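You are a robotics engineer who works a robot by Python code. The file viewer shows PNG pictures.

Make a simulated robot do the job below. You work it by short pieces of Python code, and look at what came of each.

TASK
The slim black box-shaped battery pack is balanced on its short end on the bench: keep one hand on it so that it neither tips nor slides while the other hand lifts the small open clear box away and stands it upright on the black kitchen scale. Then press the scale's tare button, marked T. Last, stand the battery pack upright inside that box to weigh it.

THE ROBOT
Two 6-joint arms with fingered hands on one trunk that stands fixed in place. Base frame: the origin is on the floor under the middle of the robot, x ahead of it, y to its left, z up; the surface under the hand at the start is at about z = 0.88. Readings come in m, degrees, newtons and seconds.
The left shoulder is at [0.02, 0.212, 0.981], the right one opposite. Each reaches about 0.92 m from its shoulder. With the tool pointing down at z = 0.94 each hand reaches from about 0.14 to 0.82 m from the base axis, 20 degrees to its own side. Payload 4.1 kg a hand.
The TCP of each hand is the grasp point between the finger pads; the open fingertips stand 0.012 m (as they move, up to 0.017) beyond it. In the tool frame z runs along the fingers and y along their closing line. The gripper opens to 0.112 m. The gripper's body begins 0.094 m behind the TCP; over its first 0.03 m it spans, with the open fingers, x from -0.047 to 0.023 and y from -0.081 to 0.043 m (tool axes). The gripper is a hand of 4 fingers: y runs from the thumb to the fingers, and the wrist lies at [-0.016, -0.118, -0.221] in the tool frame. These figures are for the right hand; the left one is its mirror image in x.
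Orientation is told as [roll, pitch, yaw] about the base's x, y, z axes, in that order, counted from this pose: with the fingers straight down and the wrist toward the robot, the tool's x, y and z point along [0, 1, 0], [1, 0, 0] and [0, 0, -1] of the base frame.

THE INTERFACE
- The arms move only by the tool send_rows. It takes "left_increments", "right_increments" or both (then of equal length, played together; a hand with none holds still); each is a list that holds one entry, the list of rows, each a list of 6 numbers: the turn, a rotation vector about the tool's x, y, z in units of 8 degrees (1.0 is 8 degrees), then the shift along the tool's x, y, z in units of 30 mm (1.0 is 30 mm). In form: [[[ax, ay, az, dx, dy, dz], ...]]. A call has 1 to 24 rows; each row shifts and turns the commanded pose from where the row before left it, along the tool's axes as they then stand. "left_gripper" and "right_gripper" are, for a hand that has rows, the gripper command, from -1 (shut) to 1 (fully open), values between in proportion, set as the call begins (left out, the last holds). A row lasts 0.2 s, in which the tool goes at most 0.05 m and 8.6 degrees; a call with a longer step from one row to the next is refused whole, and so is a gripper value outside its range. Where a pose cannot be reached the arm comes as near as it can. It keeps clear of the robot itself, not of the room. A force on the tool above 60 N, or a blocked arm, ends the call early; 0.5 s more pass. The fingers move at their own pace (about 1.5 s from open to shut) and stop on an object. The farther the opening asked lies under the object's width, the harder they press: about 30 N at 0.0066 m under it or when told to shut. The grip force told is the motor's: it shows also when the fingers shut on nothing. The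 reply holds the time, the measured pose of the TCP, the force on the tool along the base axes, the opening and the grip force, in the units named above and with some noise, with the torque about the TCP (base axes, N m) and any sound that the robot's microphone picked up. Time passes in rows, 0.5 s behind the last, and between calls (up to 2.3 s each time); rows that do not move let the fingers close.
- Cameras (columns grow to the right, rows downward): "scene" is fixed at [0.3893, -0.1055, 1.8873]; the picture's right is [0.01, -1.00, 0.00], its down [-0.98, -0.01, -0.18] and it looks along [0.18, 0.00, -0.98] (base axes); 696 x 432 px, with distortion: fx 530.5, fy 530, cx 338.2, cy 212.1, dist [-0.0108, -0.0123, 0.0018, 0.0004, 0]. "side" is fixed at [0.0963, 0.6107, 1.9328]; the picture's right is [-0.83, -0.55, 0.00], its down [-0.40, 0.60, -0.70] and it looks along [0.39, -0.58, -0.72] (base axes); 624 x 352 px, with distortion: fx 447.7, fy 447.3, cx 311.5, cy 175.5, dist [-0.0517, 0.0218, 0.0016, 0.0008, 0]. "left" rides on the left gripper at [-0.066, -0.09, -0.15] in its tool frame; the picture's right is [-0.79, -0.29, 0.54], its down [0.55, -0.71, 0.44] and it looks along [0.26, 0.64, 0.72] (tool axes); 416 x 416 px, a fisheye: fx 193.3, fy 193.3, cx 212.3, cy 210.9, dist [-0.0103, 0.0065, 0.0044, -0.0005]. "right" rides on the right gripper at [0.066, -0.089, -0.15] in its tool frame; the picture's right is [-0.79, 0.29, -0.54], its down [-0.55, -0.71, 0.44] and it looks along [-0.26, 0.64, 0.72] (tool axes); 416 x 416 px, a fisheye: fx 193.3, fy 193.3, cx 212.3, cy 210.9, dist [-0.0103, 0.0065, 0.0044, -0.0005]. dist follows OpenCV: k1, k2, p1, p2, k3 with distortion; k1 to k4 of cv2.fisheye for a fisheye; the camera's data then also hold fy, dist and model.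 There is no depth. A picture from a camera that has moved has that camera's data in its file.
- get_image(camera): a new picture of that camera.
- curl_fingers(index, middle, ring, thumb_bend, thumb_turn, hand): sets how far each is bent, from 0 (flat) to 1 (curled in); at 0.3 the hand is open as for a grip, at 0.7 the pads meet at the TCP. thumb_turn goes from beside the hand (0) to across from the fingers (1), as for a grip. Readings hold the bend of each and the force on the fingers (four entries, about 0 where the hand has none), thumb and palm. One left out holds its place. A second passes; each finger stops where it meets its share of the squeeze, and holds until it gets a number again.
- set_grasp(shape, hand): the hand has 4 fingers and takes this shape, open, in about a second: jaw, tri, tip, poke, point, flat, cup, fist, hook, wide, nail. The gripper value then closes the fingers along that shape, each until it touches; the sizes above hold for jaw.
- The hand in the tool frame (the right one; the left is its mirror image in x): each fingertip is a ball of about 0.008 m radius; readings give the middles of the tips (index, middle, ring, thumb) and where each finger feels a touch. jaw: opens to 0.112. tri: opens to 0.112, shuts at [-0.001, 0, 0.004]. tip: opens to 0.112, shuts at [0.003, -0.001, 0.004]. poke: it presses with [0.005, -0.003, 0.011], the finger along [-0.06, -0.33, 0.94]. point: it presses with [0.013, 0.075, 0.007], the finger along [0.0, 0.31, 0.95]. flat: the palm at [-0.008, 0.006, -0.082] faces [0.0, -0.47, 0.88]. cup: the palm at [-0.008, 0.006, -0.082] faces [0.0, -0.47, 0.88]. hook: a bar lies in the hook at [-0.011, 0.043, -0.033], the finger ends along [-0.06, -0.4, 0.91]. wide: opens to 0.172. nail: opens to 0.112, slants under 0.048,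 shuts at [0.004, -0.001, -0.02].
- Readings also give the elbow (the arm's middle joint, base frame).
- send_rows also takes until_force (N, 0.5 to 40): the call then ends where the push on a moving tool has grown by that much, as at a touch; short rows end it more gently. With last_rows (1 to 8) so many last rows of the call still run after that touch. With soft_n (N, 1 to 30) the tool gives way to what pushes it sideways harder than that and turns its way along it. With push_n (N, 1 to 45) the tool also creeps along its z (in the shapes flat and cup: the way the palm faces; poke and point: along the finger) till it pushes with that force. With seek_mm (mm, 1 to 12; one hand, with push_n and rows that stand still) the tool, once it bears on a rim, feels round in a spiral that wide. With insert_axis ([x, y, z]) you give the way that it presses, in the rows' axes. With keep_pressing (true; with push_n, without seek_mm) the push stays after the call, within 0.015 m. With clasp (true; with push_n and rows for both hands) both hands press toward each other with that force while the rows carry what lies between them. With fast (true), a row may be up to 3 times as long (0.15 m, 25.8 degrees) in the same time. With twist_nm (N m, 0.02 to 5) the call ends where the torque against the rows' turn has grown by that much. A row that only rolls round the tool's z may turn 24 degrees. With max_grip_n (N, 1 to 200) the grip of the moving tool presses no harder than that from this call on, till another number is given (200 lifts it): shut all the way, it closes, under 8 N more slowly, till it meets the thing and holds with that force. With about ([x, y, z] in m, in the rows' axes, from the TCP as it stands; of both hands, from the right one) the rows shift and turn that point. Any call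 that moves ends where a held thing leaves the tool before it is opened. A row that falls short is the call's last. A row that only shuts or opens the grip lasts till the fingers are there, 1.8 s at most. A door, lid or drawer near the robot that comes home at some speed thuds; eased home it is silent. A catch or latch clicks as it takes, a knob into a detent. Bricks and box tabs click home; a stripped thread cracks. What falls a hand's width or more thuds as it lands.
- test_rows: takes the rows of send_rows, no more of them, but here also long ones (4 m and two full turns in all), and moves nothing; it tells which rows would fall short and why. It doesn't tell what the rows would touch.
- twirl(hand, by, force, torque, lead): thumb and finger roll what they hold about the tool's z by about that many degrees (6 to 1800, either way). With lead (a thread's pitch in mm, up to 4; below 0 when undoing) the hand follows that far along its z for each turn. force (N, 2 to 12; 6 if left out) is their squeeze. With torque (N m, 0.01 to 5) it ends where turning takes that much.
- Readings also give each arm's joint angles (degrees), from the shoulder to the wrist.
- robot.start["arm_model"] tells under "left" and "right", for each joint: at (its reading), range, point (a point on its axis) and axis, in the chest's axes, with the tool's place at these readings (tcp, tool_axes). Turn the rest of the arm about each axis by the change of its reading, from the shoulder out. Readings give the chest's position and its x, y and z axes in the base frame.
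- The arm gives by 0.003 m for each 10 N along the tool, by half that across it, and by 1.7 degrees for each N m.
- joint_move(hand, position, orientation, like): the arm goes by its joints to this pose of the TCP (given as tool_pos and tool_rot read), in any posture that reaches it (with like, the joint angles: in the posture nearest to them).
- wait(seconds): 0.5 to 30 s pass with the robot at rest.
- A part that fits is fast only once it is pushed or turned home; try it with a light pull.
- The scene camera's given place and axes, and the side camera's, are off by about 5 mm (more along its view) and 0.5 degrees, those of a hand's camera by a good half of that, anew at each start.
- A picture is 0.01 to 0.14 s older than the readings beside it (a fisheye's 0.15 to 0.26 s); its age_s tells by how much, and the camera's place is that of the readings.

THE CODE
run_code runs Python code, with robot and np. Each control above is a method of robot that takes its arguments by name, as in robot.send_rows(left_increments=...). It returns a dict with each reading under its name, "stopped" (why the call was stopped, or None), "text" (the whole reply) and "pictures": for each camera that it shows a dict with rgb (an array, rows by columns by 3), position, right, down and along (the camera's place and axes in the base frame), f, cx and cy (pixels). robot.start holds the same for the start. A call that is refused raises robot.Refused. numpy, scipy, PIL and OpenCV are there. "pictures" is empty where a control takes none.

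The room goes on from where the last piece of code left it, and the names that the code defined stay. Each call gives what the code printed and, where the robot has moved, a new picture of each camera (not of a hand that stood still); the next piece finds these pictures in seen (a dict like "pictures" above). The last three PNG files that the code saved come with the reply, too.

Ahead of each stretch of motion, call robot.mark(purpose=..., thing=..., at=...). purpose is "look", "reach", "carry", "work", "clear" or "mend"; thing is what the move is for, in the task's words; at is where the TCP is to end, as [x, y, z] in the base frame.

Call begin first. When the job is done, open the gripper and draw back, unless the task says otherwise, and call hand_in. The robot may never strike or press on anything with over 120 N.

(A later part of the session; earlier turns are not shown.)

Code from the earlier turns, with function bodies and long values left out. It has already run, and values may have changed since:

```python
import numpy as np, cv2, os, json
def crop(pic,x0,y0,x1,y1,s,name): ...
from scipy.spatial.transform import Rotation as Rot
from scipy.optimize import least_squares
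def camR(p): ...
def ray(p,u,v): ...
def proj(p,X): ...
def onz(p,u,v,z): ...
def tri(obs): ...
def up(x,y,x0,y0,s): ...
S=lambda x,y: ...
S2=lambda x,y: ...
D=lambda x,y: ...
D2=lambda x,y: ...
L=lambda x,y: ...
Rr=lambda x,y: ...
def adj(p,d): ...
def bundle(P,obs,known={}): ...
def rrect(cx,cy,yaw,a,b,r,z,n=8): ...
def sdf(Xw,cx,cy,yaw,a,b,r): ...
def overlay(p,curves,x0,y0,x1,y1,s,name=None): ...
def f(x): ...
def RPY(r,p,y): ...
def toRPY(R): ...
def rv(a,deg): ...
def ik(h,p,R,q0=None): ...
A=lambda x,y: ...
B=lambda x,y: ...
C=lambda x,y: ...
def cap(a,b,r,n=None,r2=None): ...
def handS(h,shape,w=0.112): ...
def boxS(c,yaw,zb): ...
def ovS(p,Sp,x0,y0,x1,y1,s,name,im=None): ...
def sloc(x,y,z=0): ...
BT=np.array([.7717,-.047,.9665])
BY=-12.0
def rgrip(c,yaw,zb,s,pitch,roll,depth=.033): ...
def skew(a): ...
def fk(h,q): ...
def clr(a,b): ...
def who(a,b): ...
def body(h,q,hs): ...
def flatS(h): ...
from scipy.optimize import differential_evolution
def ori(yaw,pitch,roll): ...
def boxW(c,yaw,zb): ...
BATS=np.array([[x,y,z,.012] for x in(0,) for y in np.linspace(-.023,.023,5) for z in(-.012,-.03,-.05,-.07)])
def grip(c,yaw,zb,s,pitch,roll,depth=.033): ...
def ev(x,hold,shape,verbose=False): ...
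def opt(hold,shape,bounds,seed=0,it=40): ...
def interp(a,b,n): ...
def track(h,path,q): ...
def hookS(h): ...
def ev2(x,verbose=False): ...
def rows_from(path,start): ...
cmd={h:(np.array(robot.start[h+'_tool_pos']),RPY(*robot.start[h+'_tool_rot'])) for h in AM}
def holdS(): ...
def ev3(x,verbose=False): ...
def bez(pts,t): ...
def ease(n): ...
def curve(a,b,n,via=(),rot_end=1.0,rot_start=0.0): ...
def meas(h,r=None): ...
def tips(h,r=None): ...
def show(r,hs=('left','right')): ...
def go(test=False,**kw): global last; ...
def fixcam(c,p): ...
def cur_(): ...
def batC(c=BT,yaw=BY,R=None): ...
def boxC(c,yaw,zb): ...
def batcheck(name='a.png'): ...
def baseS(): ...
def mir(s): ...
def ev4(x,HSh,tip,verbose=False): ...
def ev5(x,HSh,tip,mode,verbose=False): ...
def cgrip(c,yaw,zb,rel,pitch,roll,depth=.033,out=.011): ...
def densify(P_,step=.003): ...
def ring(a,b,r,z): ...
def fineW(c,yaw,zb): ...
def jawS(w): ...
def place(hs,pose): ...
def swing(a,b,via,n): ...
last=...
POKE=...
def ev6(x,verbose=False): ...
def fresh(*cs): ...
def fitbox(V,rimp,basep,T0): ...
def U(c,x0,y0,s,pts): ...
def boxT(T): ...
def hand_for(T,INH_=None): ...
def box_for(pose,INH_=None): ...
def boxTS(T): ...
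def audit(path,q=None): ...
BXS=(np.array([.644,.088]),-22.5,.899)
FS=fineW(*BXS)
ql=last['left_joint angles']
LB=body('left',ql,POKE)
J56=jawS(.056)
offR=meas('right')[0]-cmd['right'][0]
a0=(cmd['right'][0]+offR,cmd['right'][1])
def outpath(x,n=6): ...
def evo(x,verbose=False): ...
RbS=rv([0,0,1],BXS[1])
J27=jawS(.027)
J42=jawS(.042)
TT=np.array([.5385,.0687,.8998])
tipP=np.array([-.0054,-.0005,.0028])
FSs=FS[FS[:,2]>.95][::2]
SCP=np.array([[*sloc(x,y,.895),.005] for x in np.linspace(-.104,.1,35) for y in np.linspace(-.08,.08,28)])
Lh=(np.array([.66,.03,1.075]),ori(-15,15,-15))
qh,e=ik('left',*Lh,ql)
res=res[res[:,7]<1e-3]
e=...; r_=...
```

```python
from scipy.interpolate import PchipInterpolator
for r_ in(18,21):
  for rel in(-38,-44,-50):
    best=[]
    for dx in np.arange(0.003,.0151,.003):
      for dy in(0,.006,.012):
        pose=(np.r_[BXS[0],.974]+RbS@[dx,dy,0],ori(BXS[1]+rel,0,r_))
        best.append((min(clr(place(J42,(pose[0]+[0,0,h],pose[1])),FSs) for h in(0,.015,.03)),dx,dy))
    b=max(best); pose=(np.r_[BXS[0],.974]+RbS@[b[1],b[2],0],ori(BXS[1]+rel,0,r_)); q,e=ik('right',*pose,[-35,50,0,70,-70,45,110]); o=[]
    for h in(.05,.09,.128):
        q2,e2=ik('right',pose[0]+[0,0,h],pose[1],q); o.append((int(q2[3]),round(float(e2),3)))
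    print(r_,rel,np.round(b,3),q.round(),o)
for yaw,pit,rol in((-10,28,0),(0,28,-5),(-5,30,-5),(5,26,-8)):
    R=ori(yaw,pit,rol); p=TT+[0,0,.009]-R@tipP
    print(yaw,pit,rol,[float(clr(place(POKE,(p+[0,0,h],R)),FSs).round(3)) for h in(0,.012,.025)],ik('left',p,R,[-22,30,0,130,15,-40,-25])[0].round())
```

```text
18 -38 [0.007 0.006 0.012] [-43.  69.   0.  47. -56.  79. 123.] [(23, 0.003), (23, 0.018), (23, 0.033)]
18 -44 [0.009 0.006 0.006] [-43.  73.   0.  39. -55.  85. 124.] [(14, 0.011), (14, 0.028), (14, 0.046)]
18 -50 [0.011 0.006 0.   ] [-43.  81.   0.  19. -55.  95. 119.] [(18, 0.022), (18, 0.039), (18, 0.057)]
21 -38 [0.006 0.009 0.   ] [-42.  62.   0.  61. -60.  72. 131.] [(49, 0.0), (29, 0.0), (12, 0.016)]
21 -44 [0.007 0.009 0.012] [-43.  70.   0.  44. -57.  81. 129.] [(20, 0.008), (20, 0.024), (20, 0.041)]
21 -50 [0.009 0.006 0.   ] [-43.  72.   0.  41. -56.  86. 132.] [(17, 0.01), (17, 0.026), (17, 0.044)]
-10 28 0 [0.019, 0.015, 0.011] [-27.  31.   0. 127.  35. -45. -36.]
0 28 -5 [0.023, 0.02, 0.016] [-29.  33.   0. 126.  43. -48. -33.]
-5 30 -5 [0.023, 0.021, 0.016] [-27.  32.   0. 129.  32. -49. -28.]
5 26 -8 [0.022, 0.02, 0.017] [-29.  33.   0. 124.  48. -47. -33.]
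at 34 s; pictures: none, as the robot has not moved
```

```python
def spline_pose(ts,poses,n):
    Pp=PchipInterpolator(ts,np.array([p for p,R in poses])); E=PchipInterpolator(ts,np.array([toRPY(R) for p,R in poses]))
    return [(Pp(t),RPY(*E(t))) for t in range(1,n+1)]
def spline_joint(h,ts,qs,n):
    Sq=PchipInterpolator(ts,np.array(qs)); Qs=[Sq(t) for t in range(1,n+1)]; return [fk(h,q)[:2] for q in Qs],np.array(Qs)
BT2=BT+[-.002,.001,.002]; RG=ori(BY,0,21); G=BT2+[0,0,-.013]+rv([0,0,1],BY)@[0,.003,0]
HOV=(G+[-.003,-.014,.047],RG)
c1=cmd['right']; c0=cmd['left']; N=22
RT=ori(0,28,-5); pT=TT+[0,0,.009]-RT@tipP
wr=[c1,(c1[0]+[.002,-.008,.012],c1[1]),(c1[0]+[.003,-.042,.048],c1[1]),(np.array([.60,-.115,1.06]),ori(48,17,4)),(np.array([.69,-.14,1.055]),ori(15,3,10)),(HOV[0]+[-.012,-.02,.018],ori(-10,1,20)),HOV]
pr_=spline_pose([0,1,4,8,13,18,N],wr,N); qr_,es=track('right',pr_,last['right_joint angles'])
wl=[(c0[0]+[-.001,0,.007],c0[1]),(c0[0]+[-.012,.002,.035],ori(-10,14,-23)),(np.array([.725,.0,1.06]),ori(-12,17,-18)),(np.array([.61,.055,1.07]),ori(-10,20,-10)),(np.array([.505,.065,1.01]),ori(-4,25,-6)),(pT+[-.022,0,.045],RT),(pT+[-.003,0,.014],RT)]
seeds=[ql,ql,[-22,50,0,55,-10,30,10],[-25,30,0,95,-10,5,10],[-27,22,0,122,25,-25,-20],[-29,30,0,126,43,-45,-33],[-29,33,0,126,43,-48,-33]]
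q0=ik('left',*c0,ql)[0]; qw=[q0,q0]+[ik('left',*w,s_)[0] for w,s_ in zip(wl,seeds)]; print(np.round(qw,1))
pl,ql_=spline_joint('left',[0,4,5,7,9,13,17,20,N],qw,N); pl[:4]=[c0]*4
for i in range(N):
    Lb=body('left',ql_[i],POKE); Rb_=body('right',qr_[i],J56)
    print(i+1,pl[i][0].round(3),ql_[i][3:].round(),'box %.3f'%clr(Lb,FSs),'|',pr_[i][0].round(3),qr_[i][3:].round(),'box %.3f bat %.3f'%(clr(Rb_,FSs),clr(Rb_,BATS)),'| arms %.3f'%clr(Lb,Rb_))
rw=np.array(rows_from(pl,c0)); print(np.linalg.norm(rw[:,3:],axis=1).max()*.03,np.linalg.norm(rw[:,:3],axis=1).max()*8); rw=np.array(rows_from(pr_,c1)); print(np.linalg.norm(rw[:,3:],axis=1).max()*.03,np.linalg.norm(rw[:,:3],axis=1).max()*8)
go(test=True,left=pl,right=pr_)
```

```text
[[ -20.2   67.7    0.    29.5   -3.6   37.5    9.3]
 [ -20.2   67.7    0.    29.5   -3.6   37.5    9.3]
 [ -20.4   67.6    0.    28.5   -3.8   38.6    9.6]
 [ -21.3   61.4    0.    37.8   -5.1   34.1   11. ]
 [ -23.1   45.8    0.    62.8  -15.7   23.6   17.3]
 [ -16.1   22.1    0.   109.8 -119.6    9.5  113.5]
 [ -31.    16.2    0.   118.2   70.4  -29.9  -67.1]
 [ -32.    24.8    0.   125.8   52.   -43.9  -42.5]
 [ -29.6   30.6    0.   125.2   45.3  -46.5  -36. ]]
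1 [ 0.782 -0.03   0.975] [29. -4. 37.  9.] box 0.031 | [0.576 0.018 0.995] [ 82.  48.  35. -81.] box 0.004 bat 0.154 | arms 0.022
2 [ 0.782 -0.03   0.975] [29. -4. 37.  9.] box 0.031 | [0.577 0.008 1.008] [ 81.  46.  37. -79.] box 0.003 bat 0.155 | arms 0.017
3 [ 0.782 -0.03   0.975] [29. -4. 37.  9.] box 0.031 | [ 0.577 -0.002  1.021] [ 80.  44.  39. -77.] box 0.005 bat 0.158 | arms 0.016
4 [ 0.782 -0.03   0.975] [29. -4. 37.  9.] box 0.031 | [ 0.577 -0.016  1.031] [ 79.  43.  41. -76.] box 0.017 bat 0.160 | arms 0.013
5 [ 0.781 -0.03   0.982] [28. -4. 39. 10.] box 0.031 | [ 0.58  -0.039  1.041] [ 78.  40.  43. -73.] box 0.027 bat 0.159 | arms 0.020
6 [ 0.778 -0.03   0.993] [31. -4. 37. 10.] box 0.030 | [ 0.585 -0.069  1.05 ] [ 77.  36.  44. -69.] box 0.043 bat 0.154 | arms 0.030
7 [ 0.77  -0.028  1.01 ] [38. -5. 34. 11.] box 0.032 | [ 0.592 -0.098  1.057] [ 76.  31.  45. -63.] box 0.056 bat 0.152 | arms 0.054
8 [ 0.752 -0.019  1.038] [49. -9. 29. 13.] box 0.047 | [ 0.6   -0.115  1.06 ] [ 75.  26.  44. -56.] box 0.064 bat 0.150 | arms 0.082
9 [ 0.725 -0.     1.06 ] [ 63. -16.  24.  17.] box 0.052 | [ 0.612 -0.123  1.06 ] [ 73.  18.  42. -46.] box 0.070 bat 0.143 | arms 0.095
10 [0.707 0.045 1.068] [ 76. -37.  20.  35.] box 0.042 | [ 0.631 -0.13   1.059] [ 70.   9.  42. -33.] box 0.079 bat 0.134 | arms 0.132
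11 [0.688 0.079 1.082] [ 91. -72.  17.  68.] box 0.054 | [ 0.651 -0.135  1.058] [ 65.   1.  44. -20.] box 0.087 bat 0.122 | arms 0.160
12 [0.652 0.073 1.082] [ 103. -105.   14.   99.] box 0.065 | [ 0.672 -0.139  1.057] [59. -5. 48. -8.] box 0.099 bat 0.110 | arms 0.153
13 [0.61  0.055 1.07 ] [ 110. -120.    9.  114.] box 0.057 | [ 0.69  -0.14   1.055] [ 53. -10.  50.   0.] box 0.110 bat 0.101 | arms 0.167
14 [0.579 0.04  1.069] [113. -90.   2.  85.] box 0.043 | [ 0.706 -0.135  1.051] [ 50. -13.  50.   9.] box 0.109 bat 0.092 | arms 0.146
15 [0.564 0.027 1.079] [115. -25. -10.  23.] box 0.053 | [ 0.722 -0.121  1.044] [ 48. -17.  49.  18.] box 0.093 bat 0.078 | arms 0.135
16 [0.544 0.045 1.049] [116.  41. -21. -39.] box 0.024 | [ 0.736 -0.104  1.036] [ 46. -20.  48.  28.] box 0.077 bat 0.066 | arms 0.159
17 [0.505 0.065 1.01 ] [118.  70. -30. -67.] box 0.037 | [ 0.748 -0.088  1.027] [ 45. -24.  46.  36.] box 0.066 bat 0.055 | arms 0.151
18 [0.504 0.081 0.993] [121.  67. -36. -62.] box 0.040 | [ 0.755 -0.077  1.02 ] [ 43. -25.  46.  40.] box 0.060 bat 0.047 | arms 0.148
19 [0.508 0.082 0.971] [124.  59. -41. -51.] box 0.035 | [ 0.76  -0.07   1.015] [ 41. -25.  47.  41.] box 0.057 bat 0.042 | arms 0.147
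20 [0.516 0.074 0.956] [126.  52. -44. -42.] box 0.028 | [ 0.764 -0.064  1.011] [ 38. -25.  48.  41.] box 0.055 bat 0.038 | arms 0.142
21 [0.526 0.071 0.943] [126.  48. -46. -38.] box 0.023 | [ 0.766 -0.06   1.006] [ 37. -25.  49.  42.] box 0.053 bat 0.035 | arms 0.141
22 [0.535 0.074 0.925] [125.  45. -47. -36.] box 0.022 | [ 0.767 -0.057  1.002] [ 36. -25.  49.  42.] box 0.053 bat 0.033 | arms 0.143
0.05856023836359122 15.246451686159817
0.032202150832986075 8.120492901400656
left hand would fall short: row 15, 16, 17 (row 15: the arm can't take that pose from this posture; short by 0.022 m and 12.0 degrees; another posture of the arm reaches the last pose)
left fingertips at the last pose, as now bent (base frame): [[0.523, 0.068, 0.922], [0.504, 0.087, 0.949], [0.494, 0.104, 0.953], [0.508, 0.07, 0.964]]
right fingertips at the last pose, as now bent (base frame): [[0.806, -0.057, 1.001], [0.803, -0.075, 0.994], [0.802, -0.096, 0.99], [0.732, -0.05, 0.999]]
at 34 s; pictures: scene, side
```

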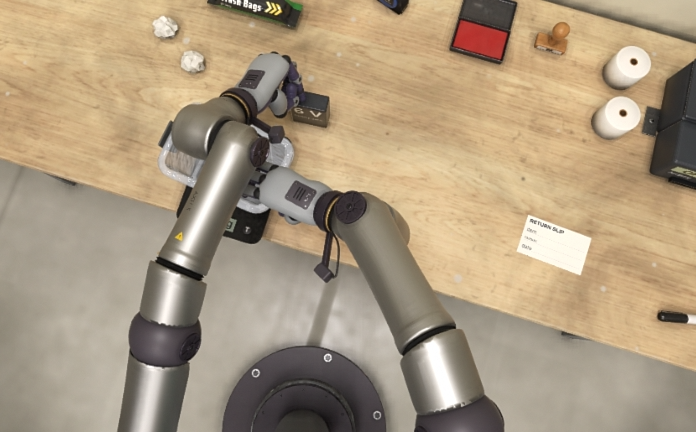

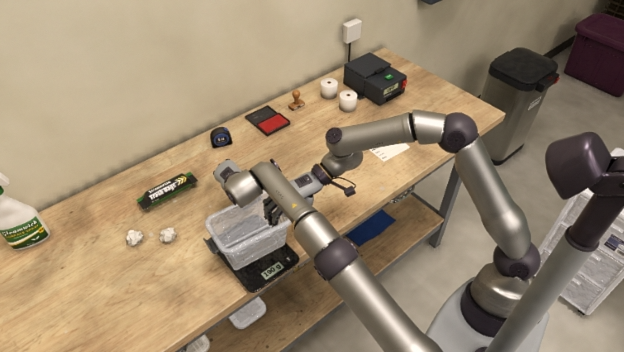

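```python
def iksoft(h,p,R,q0,q5):
    def f(x):
        q=[x[0],x[1],0,x[2],q5,x[3],x[4]]; pp,RR,_,_=fk(h,q)
        return np.r_[(pp-p)*30,Rot.from_matrix(R@RR.T).as_rotvec()]
    x=least_squares(f,[q0[0],q0[1],q0[3],q0[5],q0[6]]).x; return np.array([x[0],x[1],0,x[2],q5,x[3],x[4]])
qw[4]=iksoft('left',*wl[2],qw[4],-3); qw[5]=iksoft('left',*wl[3],[-25,25,0,100,10,0,0],12); qw[6]=iksoft('left',*wl[4],qw[6],32); qw[7]=iksoft('left',*wl[5],qw[7],42)
N=24
pl,ql_=spline_joint('left',[0,4,5,7,9,13,18,21,N],qw,N); pl[:4]=[c0]*4
wr=[c1,(c1[0]+[.004,-.005,.012],c1[1]),(c1[0]+[.005,-.022,.036],c1[1]),(c1[0]+[.002,-.044,.05],c1[1]),(np.array([.60,-.115,1.06]),ori(48,17,4)),(np.array([.69,-.14,1.055]),ori(15,3,10)),(HOV[0]+[-.012,-.02,.018],ori(-10,1,20)),HOV]
pr_=spline_pose([0,1,3,4,8,14,20,N],wr,N); qr_,es=track('right',[(p+offR,R) for p,R in pr_],last['right_joint angles'])
for i in range(N):
    Lb=body('left',ql_[i],POKE); Rb_=body('right',qr_[i],J56)
    print(i+1,pl[i][0].round(3),toRPY(pl[i][1]).round(),ql_[i][3:].round(),'box %.3f'%clr(Lb,FSs),'|',pr_[i][0].round(3),'box %.3f bat %.3f'%(clr(Rb_,FS),clr(Rb_,BATS)),'| arms %.3f'%clr(Lb,Rb_), who(Rb_,FS)[1:] if i<3 else '')
for pp,c in((pl,c0),(pr_,c1)):
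    rw=np.array(rows_from(pp,c)); print(np.linalg.norm(rw[:,3:],axis=1).max()*.03,np.linalg.norm(rw[:,:3],axis=1).max()*8)
go(test=True,left=pl,right=pr_)
```

```text
1 [ 0.782 -0.03   0.975] [-23. -12. -10.] [29. -4. 37.  9.] box 0.031 | [0.578 0.021 0.995] box 0.001 bat 0.151 | arms 0.020 (array([ 0.56 , -0.017,  0.99 ,  0.011]), array([ 0.57 , -0.013,  0.997,  0.001]))
2 [ 0.782 -0.03   0.975] [-23. -12. -10.] [29. -4. 37.  9.] box 0.031 | [0.579 0.014 1.007] box -0.002 bat 0.152 | arms 0.014 (array([ 0.561, -0.024,  1.002,  0.011]), array([ 0.567, -0.019,  1.007,  0.001]))
3 [ 0.782 -0.03   0.975] [-23. -12. -10.] [29. -4. 37.  9.] box 0.031 | [0.579 0.004 1.019] box -0.000 bat 0.154 | arms 0.012 (array([ 0.565, -0.025,  1.001,  0.008]), array([ 0.567, -0.019,  1.007,  0.001]))
4 [ 0.782 -0.03   0.975] [-23. -12. -10.] [29. -4. 37.  9.] box 0.031 | [ 0.576 -0.018  1.033] box 0.017 bat 0.159 | arms 0.013 
5 [ 0.781 -0.03   0.982] [-23. -13. -10.] [28. -4. 39. 10.] box 0.031 | [ 0.578 -0.045  1.043] box 0.029 bat 0.157 | arms 0.023 
6 [ 0.778 -0.031  0.993] [-23. -13. -10.] [32. -5. 37. 10.] box 0.031 | [ 0.584 -0.074  1.051] box 0.045 bat 0.153 | arms 0.033 
7 [ 0.77  -0.028  1.01 ] [-23. -14. -10.] [38. -5. 34. 11.] box 0.032 | [ 0.592 -0.1    1.058] box 0.056 bat 0.151 | arms 0.057 
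8 [ 0.752 -0.016  1.036] [-22. -15. -12.] [47. -4. 31.  9.] box 0.045 | [ 0.6   -0.115  1.06 ] box 0.064 bat 0.148 | arms 0.090 
9 [0.725 0.    1.06 ] [-20. -17. -14.] [58. -3. 27.  5.] box 0.052 | [ 0.611 -0.122  1.06 ] box 0.068 bat 0.142 | arms 0.097 
10 [0.697 0.015 1.074] [-19. -19. -16.] [68. -1. 22.  0.] box 0.049 | [ 0.625 -0.128  1.059] box 0.075 bat 0.135 | arms 0.101 
11 [0.666 0.031 1.083] [-19. -22. -17.] [79.  3. 16. -5.] box 0.057 | [ 0.642 -0.133  1.059] box 0.084 bat 0.126 | arms 0.115 
12 [0.636 0.045 1.082] [-18. -24. -17.] [ 89.   8.  10. -11.] box 0.068 | [ 0.659 -0.137  1.058] box 0.092 bat 0.116 | arms 0.145 
13 [0.61  0.055 1.07 ] [-18. -26. -16.] [ 98.  12.   3. -15.] box 0.057 | [ 0.676 -0.139  1.056] box 0.102 bat 0.107 | arms 0.177 
14 [0.584 0.057 1.049] [-17. -26. -15.] [106.  16.  -4. -19.] box 0.027 | [ 0.69  -0.14   1.055] box 0.112 bat 0.100 | arms 0.188 
15 [0.553 0.054 1.029] [-16. -27. -15.] [115.  20. -12. -22.] box 0.003 | [ 0.703 -0.136  1.052] box 0.109 bat 0.093 | arms 0.189 
16 [0.525 0.053 1.013] [-15. -28. -14.] [123.  24. -19. -25.] box 0.016 | [ 0.716 -0.127  1.047] box 0.101 bat 0.083 | arms 0.196 
17 [0.507 0.057 1.006] [-13. -29. -12.] [128.  28. -27. -28.] box 0.034 | [ 0.729 -0.113  1.04 ] box 0.087 bat 0.072 | arms 0.206 
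18 [0.505 0.065 1.01 ] [-12. -32.  -9.] [130.  32. -33. -30.] box 0.037 | [ 0.74  -0.099  1.033] box 0.075 bat 0.062 | arms 0.193 
19 [0.513 0.072 1.006] [-11. -34.  -5.] [130.  36. -39. -31.] box 0.032 | [ 0.749 -0.086  1.026] box 0.067 bat 0.054 | arms 0.179 
20 [0.517 0.074 0.982] [ -9. -33.  -2.] [130.  39. -44. -32.] box 0.028 | [ 0.755 -0.077  1.02 ] box 0.061 bat 0.047 | arms 0.168 
21 [0.516 0.074 0.956] [ -7. -31.  -2.] [130.  42. -46. -33.] box 0.029 | [ 0.76  -0.071  1.016] box 0.059 bat 0.043 | arms 0.161 
22 [0.516 0.073 0.938] [ -6. -29.  -2.] [129.  44. -46. -34.] box 0.034 | [ 0.764 -0.065  1.011] box 0.057 bat 0.039 | arms 0.154 
23 [0.523 0.073 0.929] [ -5. -28.  -1.] [127.  45. -46. -35.] box 0.031 | [ 0.766 -0.061  1.007] box 0.056 bat 0.036 | arms 0.147 
24 [0.535 0.074 0.925] [ -5. -28.  -0.] [125.  45. -47. -36.] box 0.022 | [ 0.767 -0.057  1.002] box 0.055 bat 0.033 | arms 0.141 
0.03960601380112454 4.7053003749271785
0.03129048535687539 6.658908838202089
every row is in reach
left fingertips at the last pose, as now bent (base frame): [[0.523, 0.069, 0.922], [0.504, 0.087, 0.949], [0.494, 0.104, 0.953], [0.508, 0.07, 0.964]]
right fingertips at the last pose, as now bent (base frame): [[0.806, -0.057, 1.001], [0.803, -0.075, 0.994], [0.802, -0.097, 0.99], [0.732, -0.05, 0.999]]
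at 34 s; pictures: scene, side
```

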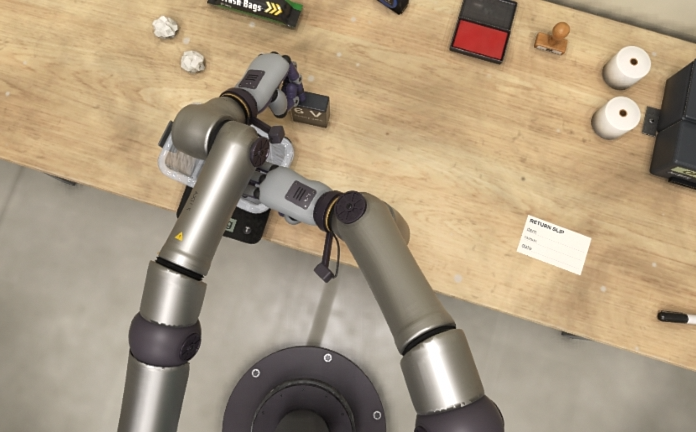

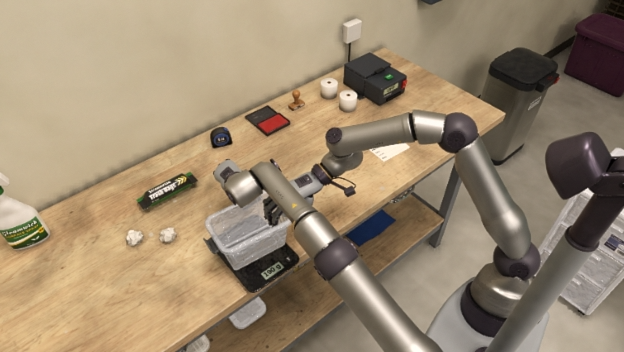

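```python
def exitpath(x):
    w=[c1,(c1[0]+[x[0],x[1],.013],ori(60+x[2],24,3.5)),(c1[0]+[x[3],x[4],.036],ori(60+x[5],24+x[6],3.5)),(c1[0]+[-.002,-.052,.052],ori(58+x[5],24+x[6],3.5)),(np.array([.60,-.115,1.06]),ori(42,15,4)),(np.array([.69,-.14,1.055]),ori(13,3,10)),(HOV[0]+[-.012,-.02,.018],ori(-10,1,20)),HOV]
    return spline_pose([0,1.5,3.5,5,8.5,14,20,N],w,N)
def eve(x,verbose=False):
    pp=exitpath(x)[:5]; pp=sum([interp(a,b,2) for a,b in zip([c1]+pp[:-1],pp)],[])[1:]; o=[]
    for p,R in pp:
        H=place(J56,(p+offR,R)); o.append([clr(H[H[:,2]<1.06],FSn),clr(H,LBn)])
    o=np.array(o)
    if verbose: print(x.round(3),o.round(3).T)
    return -min(o[:,0].min()+.007,o[:,1].min())
FSn=FS[(FS[:,1]<.09)&(FS[:,2]>.95)]; LBn=LB[np.linalg.norm(LB[:,:3]-[.6,0,1.1],axis=1)<.2]
r_=differential_evolution(eve,[(-.008,.008),(-.02,0),(-10,0),(-.012,.01),(-.04,-.01),(-16,0),(-3,8)],popsize=6,maxiter=30,seed=0,polish=False,tol=0); eve(r_.x,True)
pr_=exitpath(r_.x); qr_,es=track('right',[(p+offR,R) for p,R in pr_],last['right_joint angles'])
qa=iksoft('left',np.array([.535,.06,1.058]),wl[4][1],qw[6],24); qb=iksoft('left',np.array([.505,.068,.995]),wl[4][1],qw[6],36)
pl,ql_=spline_joint('left',[0,4,5,7,9,13,16,19,21.5,N],qw[:6]+[qa,qb]+qw[7:],N); pl[:4]=[c0]*4
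for i in range(N):
    Lb=body('left',ql_[i],POKE); Rb_=body('right',qr_[i],J56)
    print(i+1,pl[i][0].round(3),toRPY(pl[i][1]).round(),ql_[i][3:].round(),'box %.3f'%clr(Lb,FSs),'|',pr_[i][0].round(3),qr_[i][3:].round(),'box %.3f bat %.3f'%(clr(Rb_,FS),clr(Rb_,BATS)),'| arms %.3f'%clr(Lb,Rb_))
for pp,c in((pl,c0),(pr_,c1)):
    rw=np.array(rows_from(pp,c)); print(np.linalg.norm(rw[:,3:],axis=1).max()*.03,np.linalg.norm(rw[:,:3],axis=1).max()*8)
go(test=True,left=pl,right=pr_)
```

```text
[ -0.     -0.011  -9.65   -0.01   -0.011 -11.043   4.758] [[0.01  0.01  0.01  0.01  0.01  0.013 0.011 0.013 0.023]
 [0.029 0.027 0.027 0.029 0.032 0.029 0.027 0.024 0.024]]
1 [ 0.782 -0.03   0.975] [-23. -12. -10.] [29. -4. 37.  9.] box 0.031 | [0.574 0.017 0.991] [ 88.  51.  25. -80.] box 0.010 bat 0.149 | arms 0.029
2 [ 0.782 -0.03   0.975] [-23. -12. -10.] [29. -4. 37.  9.] box 0.031 | [0.572 0.015 1.002] [ 90.  52.  23. -80.] box 0.010 bat 0.153 | arms 0.028
3 [ 0.782 -0.03   0.975] [-23. -12. -10.] [29. -4. 37.  9.] box 0.031 | [0.566 0.015 1.013] [ 92.  61.  23. -89.] box 0.010 bat 0.164 | arms 0.031
4 [ 0.782 -0.03   0.975] [-23. -12. -10.] [29. -4. 37.  9.] box 0.031 | [0.566 0.007 1.025] [ 92.  61.  23. -88.] box 0.011 bat 0.167 | arms 0.027
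5 [ 0.781 -0.03   0.982] [-23. -13. -10.] [28. -4. 39. 10.] box 0.031 | [ 0.572 -0.026  1.035] [ 91.  57.  25. -85.] box 0.023 bat 0.161 | arms 0.028
6 [ 0.778 -0.031  0.993] [-23. -13. -10.] [32. -5. 37. 10.] box 0.031 | [ 0.579 -0.055  1.045] [ 89.  47.  27. -75.] box 0.036 bat 0.155 | arms 0.032
7 [ 0.77  -0.028  1.01 ] [-23. -14. -10.] [38. -5. 34. 11.] box 0.032 | [ 0.586 -0.086  1.053] [ 86.  33.  31. -61.] box 0.050 bat 0.152 | arms 0.053
8 [ 0.752 -0.016  1.036] [-22. -15. -12.] [47. -4. 31.  9.] box 0.045 | [ 0.595 -0.109  1.059] [ 81.  22.  36. -49.] box 0.060 bat 0.150 | arms 0.085
9 [0.725 0.    1.06 ] [-20. -17. -14.] [58. -3. 27.  5.] box 0.052 | [ 0.606 -0.119  1.06 ] [ 77.  15.  39. -41.] box 0.066 bat 0.145 | arms 0.097
10 [0.698 0.014 1.072] [-19. -19. -16.] [68. -1. 22.  0.] box 0.047 | [ 0.621 -0.126  1.06 ] [ 73.   8.  40. -32.] box 0.073 bat 0.137 | arms 0.100
11 [0.668 0.028 1.077] [-19. -21. -17.] [79.  3. 16. -5.] box 0.051 | [ 0.638 -0.132  1.059] [ 69.   2.  42. -22.] box 0.083 bat 0.127 | arms 0.111
12 [0.638 0.042 1.077] [-18. -24. -17.] [ 89.   8.  10. -11.] box 0.062 | [ 0.657 -0.136  1.058] [ 64.  -4.  44. -12.] box 0.092 bat 0.117 | arms 0.141
13 [0.61  0.055 1.07 ] [-18. -26. -16.] [ 98.  12.   3. -15.] box 0.057 | [ 0.675 -0.139  1.056] [59. -9. 47. -3.] box 0.103 bat 0.107 | arms 0.178
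14 [0.582 0.06  1.066] [-17. -29. -15.] [107.  16.  -6. -19.] box 0.041 | [ 0.69  -0.14   1.055] [ 54. -12.  49.   3.] box 0.111 bat 0.100 | arms 0.184
15 [0.555 0.059 1.066] [-16. -32. -13.] [116.  20. -15. -22.] box 0.039 | [ 0.703 -0.136  1.052] [ 51. -14.  49.  10.] box 0.109 bat 0.093 | arms 0.183
16 [0.535 0.06  1.058] [-15. -34. -12.] [122.  24. -23. -25.] box 0.035 | [ 0.717 -0.127  1.047] [ 49. -16.  49.  17.] box 0.100 bat 0.083 | arms 0.187
17 [0.521 0.062 1.035] [-13. -33. -11.] [126.  28. -27. -28.] box 0.026 | [ 0.729 -0.113  1.04 ] [ 47. -19.  48.  24.] box 0.086 bat 0.072 | arms 0.194
18 [0.508 0.065 1.01 ] [-12. -31. -10.] [129.  32. -31. -31.] box 0.034 | [ 0.74  -0.099  1.033] [ 45. -22.  47.  31.] box 0.075 bat 0.062 | arms 0.194
19 [0.505 0.068 0.995] [-11. -31.  -8.] [130.  36. -35. -32.] box 0.037 | [ 0.749 -0.086  1.026] [ 44. -24.  47.  36.] box 0.067 bat 0.054 | arms 0.181
20 [0.512 0.072 0.985] [-10. -32.  -4.] [130.  39. -40. -33.] box 0.031 | [ 0.755 -0.077  1.02 ] [ 42. -25.  47.  39.] box 0.061 bat 0.047 | arms 0.168
21 [0.517 0.075 0.967] [ -8. -32.  -2.] [130.  41. -45. -33.] box 0.027 | [ 0.76  -0.071  1.016] [ 40. -25.  48.  40.] box 0.059 bat 0.043 | arms 0.159
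22 [0.515 0.073 0.945] [ -6. -29.  -2.] [130.  43. -46. -34.] box 0.033 | [ 0.764 -0.065  1.011] [ 37. -25.  49.  41.] box 0.057 bat 0.039 | arms 0.153
23 [0.522 0.073 0.932] [ -6. -28.  -1.] [128.  44. -46. -35.] box 0.031 | [ 0.766 -0.061  1.007] [ 35. -25.  49.  41.] box 0.056 bat 0.036 | arms 0.148
24 [0.535 0.074 0.925] [ -5. -28.  -0.] [125.  45. -47. -36.] box 0.022 | [ 0.767 -0.057  1.002] [ 34. -25.  50.  42.] box 0.055 bat 0.033 | arms 0.141
0.03960601380112454 4.355990482956638
0.03515326466227555 7.661283005926712
every row is in reach
left fingertips at the last pose, as now bent (base frame): [[0.523, 0.069, 0.922], [0.504, 0.087, 0.948], [0.494, 0.104, 0.953], [0.508, 0.07, 0.964]]
right fingertips at the last pose, as now bent (base frame): [[0.806, -0.056, 1.001], [0.803, -0.075, 0.994], [0.802, -0.096, 0.99], [0.732, -0.049, 0.999]]
at 34 s; pictures: scene, side
```

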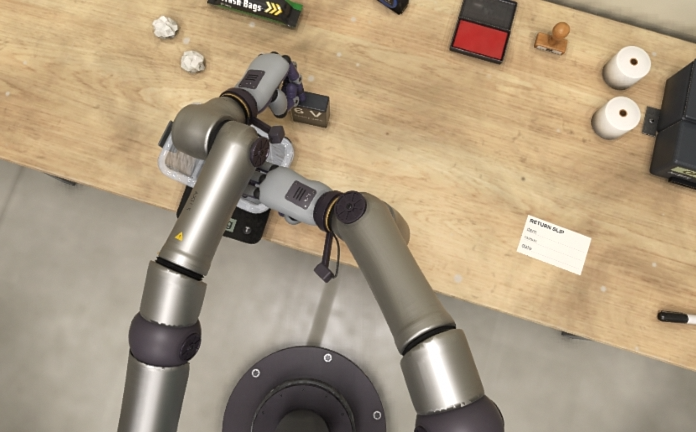

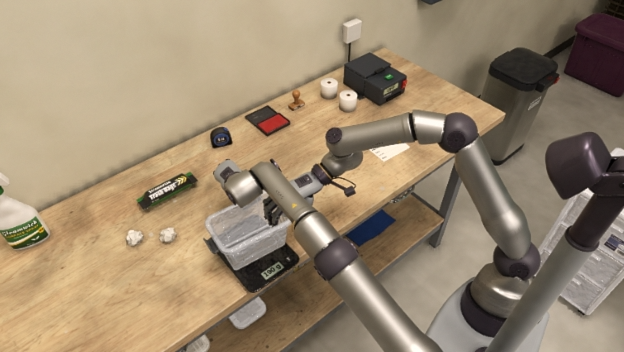

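```python
robot.mark(purpose='reach',thing='tare button T (left hand); right hand clears the box and goes to the battery pack',at=pl[-1][0].round(3).tolist())
r=go(left=pl,right=pr_); print(r['left_fingertips'][0],tips('left')[0].round(4),tips('right').round(4))
V11=fresh('scene','side','right','left')
cur=boxC(*BXS)+[batC(),TT[None],tips('left')[0][None]]
overlay(V11['scene'],cur+[t[None] for t in tips('right')],150,60,370,280,5,'a.png'); overlay(V11['left'],cur,130,150,330,350,5,'b.png'); overlay(V11['right'],cur+[t[None] for t in tips('right')],60,140,300,380,5,'c.png');
```

```text
t 39.6 stopped: None
  left [0.5338, 0.0741, 0.9257] [-4.9, -27.9, -0.1] F [1.3, -0.5, 0.2] None M [-0.01, -0.02, -0.01] w 0.0 0.0 ff [0.0, 0.0, 0.0, 0.0, 0.1, 0.0] bend [0.72, 0.91, 0.94, 1.0, 1.0] q [-29.8, 30.4, 0.0, 125.4, 45.6, -46.4, -36.2]
  right [0.7681, -0.0577, 1.0027] [21.0, -0.1, -12.2] F [0.9, -0.4, -0.1] None M [0.0, 0.01, 0.0] w 0.0585 0.1 ff [0.0, 0.1, 0.0, 0.0, 0.0, 0.0] bend [0.49, 0.49, 0.49, 0.5, 1.0] q [-19.5, 61.0, 0.0, 35.6, -25.4, 48.9, 42.3]
   ["left joints allow a turn about the tool's z of: [70.0, -170.0]", "right joints allow a turn about the tool's z of: [10.0, -30.0]"]
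[-0.0057, -0.0018, 0.0024] [0.5331 0.0682 0.9232] [[ 0.8048 -0.0559  1.002 ]
 [ 0.8028 -0.074   0.9948]
 [ 0.7993 -0.0949  0.992 ]
 [ 0.7319 -0.049   0.9999]]
at 40 s; pictures: scene, right, left, side, a.png, b.png, c.png
```

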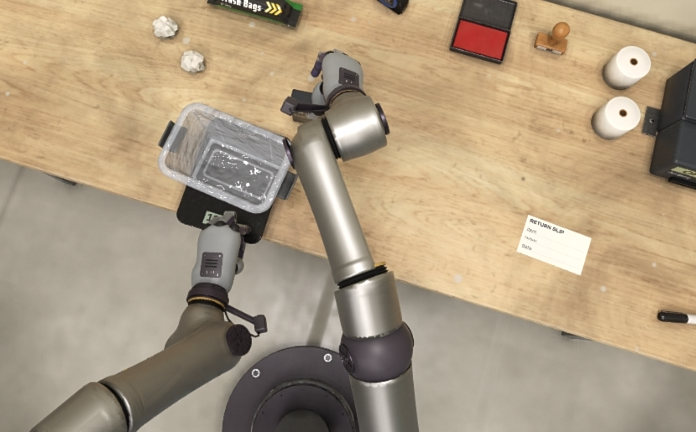

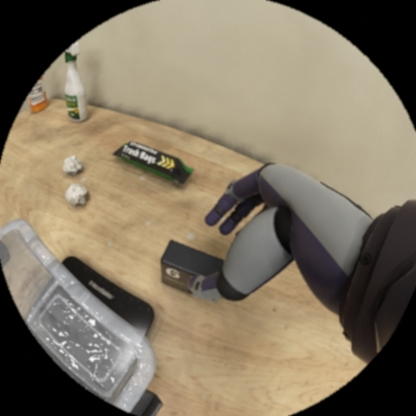

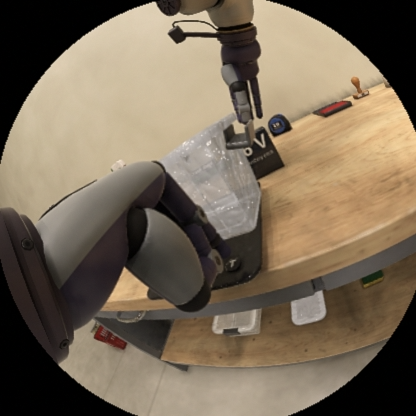

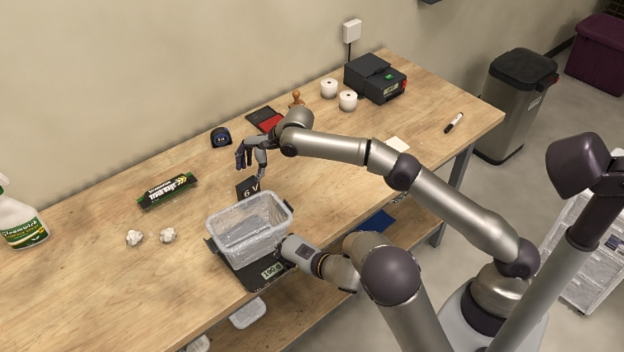

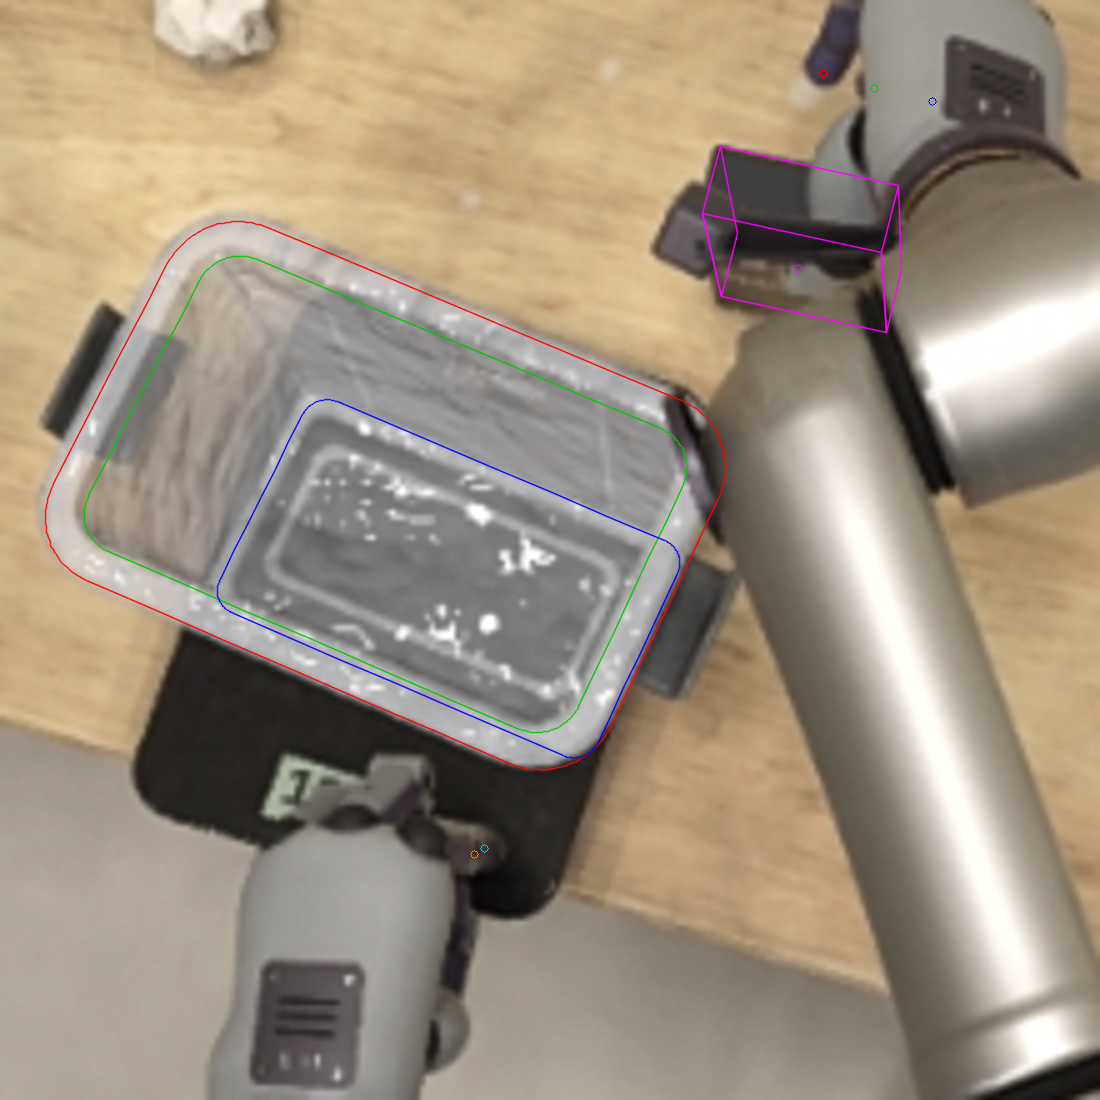

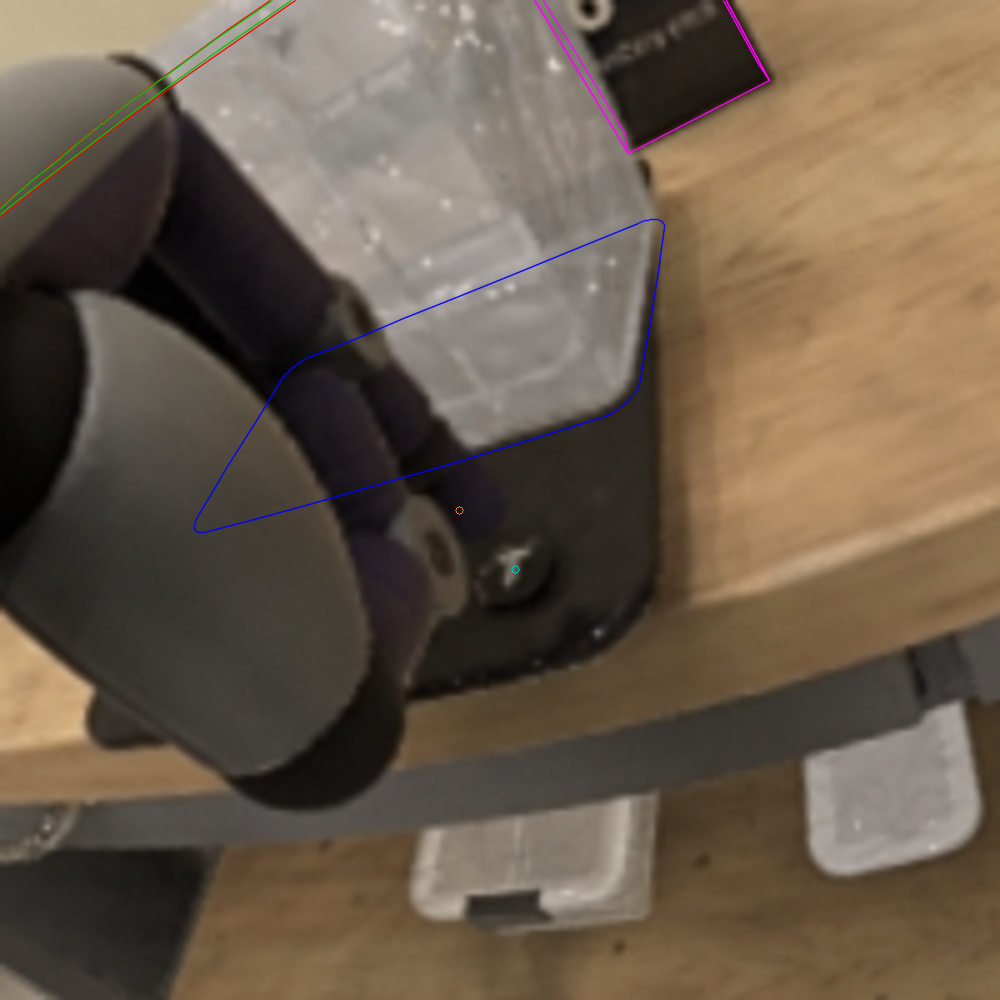

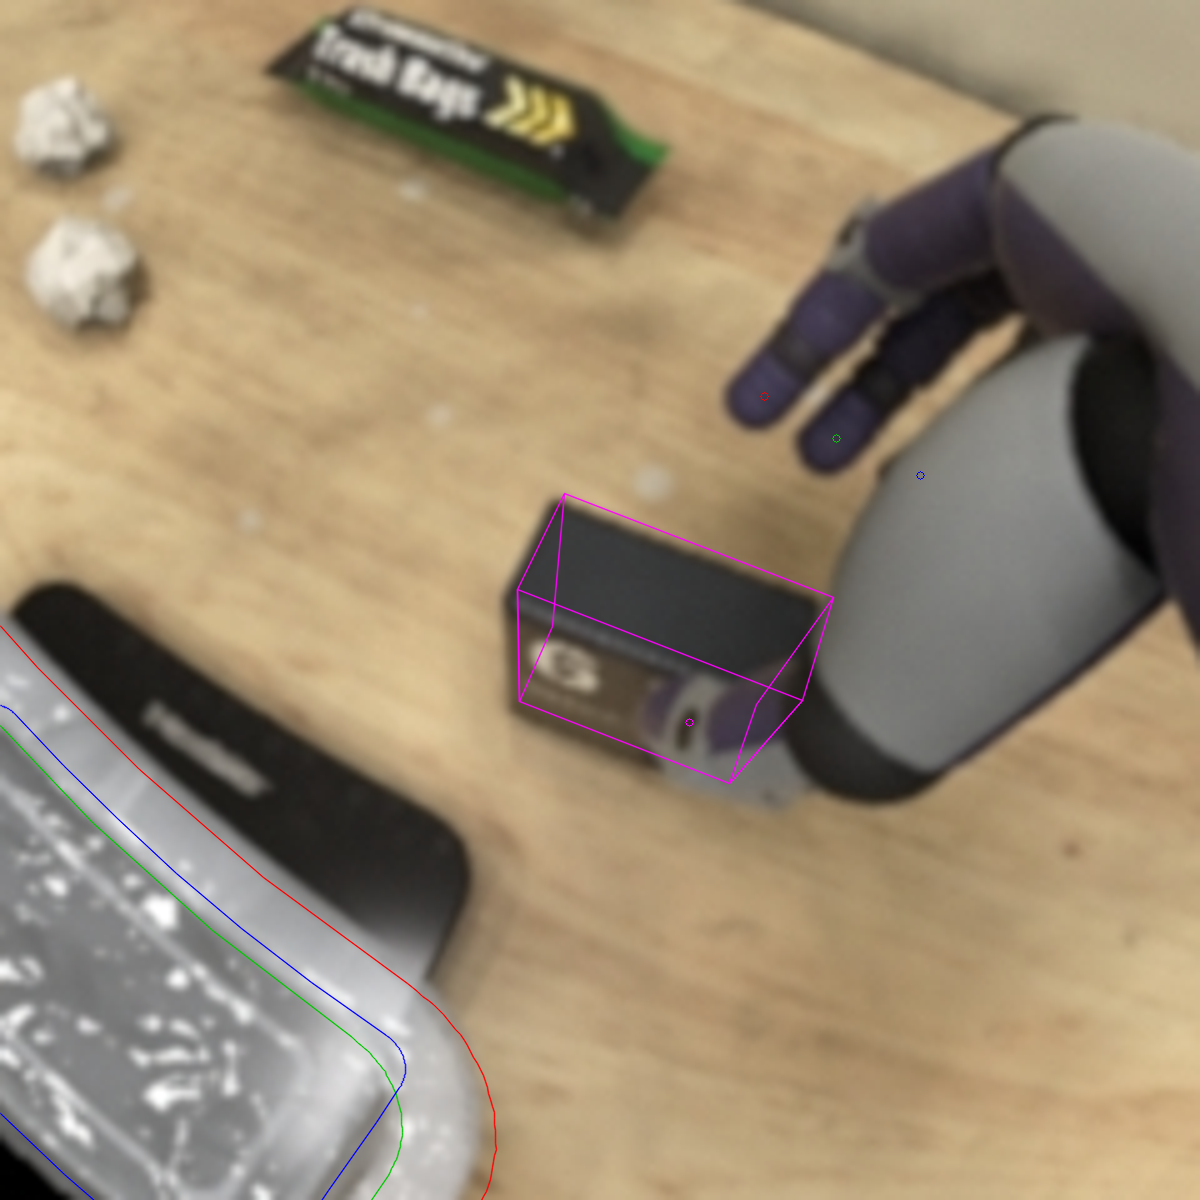

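```python
c0=cmd['left']; t0_=tips('left')[0]; d=np.array([TT[0]-.0005-t0_[0],TT[1]-t0_[1],0]); print(d)
pp=[c0[0]+d*.75-[0,0,.004],c0[0]+d-[0,0,.008]]+[c0[0]+d-[0,0,.008+.001*i] for i in range(1,13)]
pp+=[pp[-1]+[0,0,.008],pp[-1]+[-.006,0,.022]]
robot.mark(purpose='work',thing='tare button T',at=(c0[0]+d-[0,0,.014]).round(3).tolist())
r=go(left=[(p,c0[1]) for p in pp],until_force=4.5,last_rows=2); cmd['left']=(meas('left')[0],c0[1]); print(tips('left')[0])
V12=fresh('scene','side','left')
crop(V12['side'],225,225,325,305,10,'a.png'); crop(V12['scene'],170,170,290,260,8,'b.png')
```

```text
[0.00490994 0.00048294 0.        ]
t 43.9 stopped: None
  left [0.5315, 0.0739, 0.9274] [-4.9, -27.9, -0.1] F [0.2, -0.4, -0.3] None M [-0.03, -0.03, 0.0] w 0.0 0.0 ff [0.1, 0.0, 0.0, 0.0, 0.1, 0.1] bend [0.71, 0.91, 0.94, 1.0, 1.0] q [-29.9, 30.0, 0.0, 125.5, 45.8, -46.3, -36.5]
  right [0.768, -0.0578, 1.0029] [21.0, -0.1, -12.2] F [-0.7, 0.2, -0.3] None M [0.0, 0.01, 0.03] w 0.0585 0.1 ff [0.1, 0.1, 0.0, 0.1, 0.0, 0.0] bend [0.49, 0.49, 0.49, 0.5, 1.0] q [-19.5, 61.0, 0.0, 35.6, -25.3, 48.9, 42.2]
   ["left joints allow a turn about the tool's z of: [60.0, -170.0]", 'heard: click']
[0.53252749 0.06762117 0.92458388]
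at 44 s; pictures: scene, side, a.png, b.png
```

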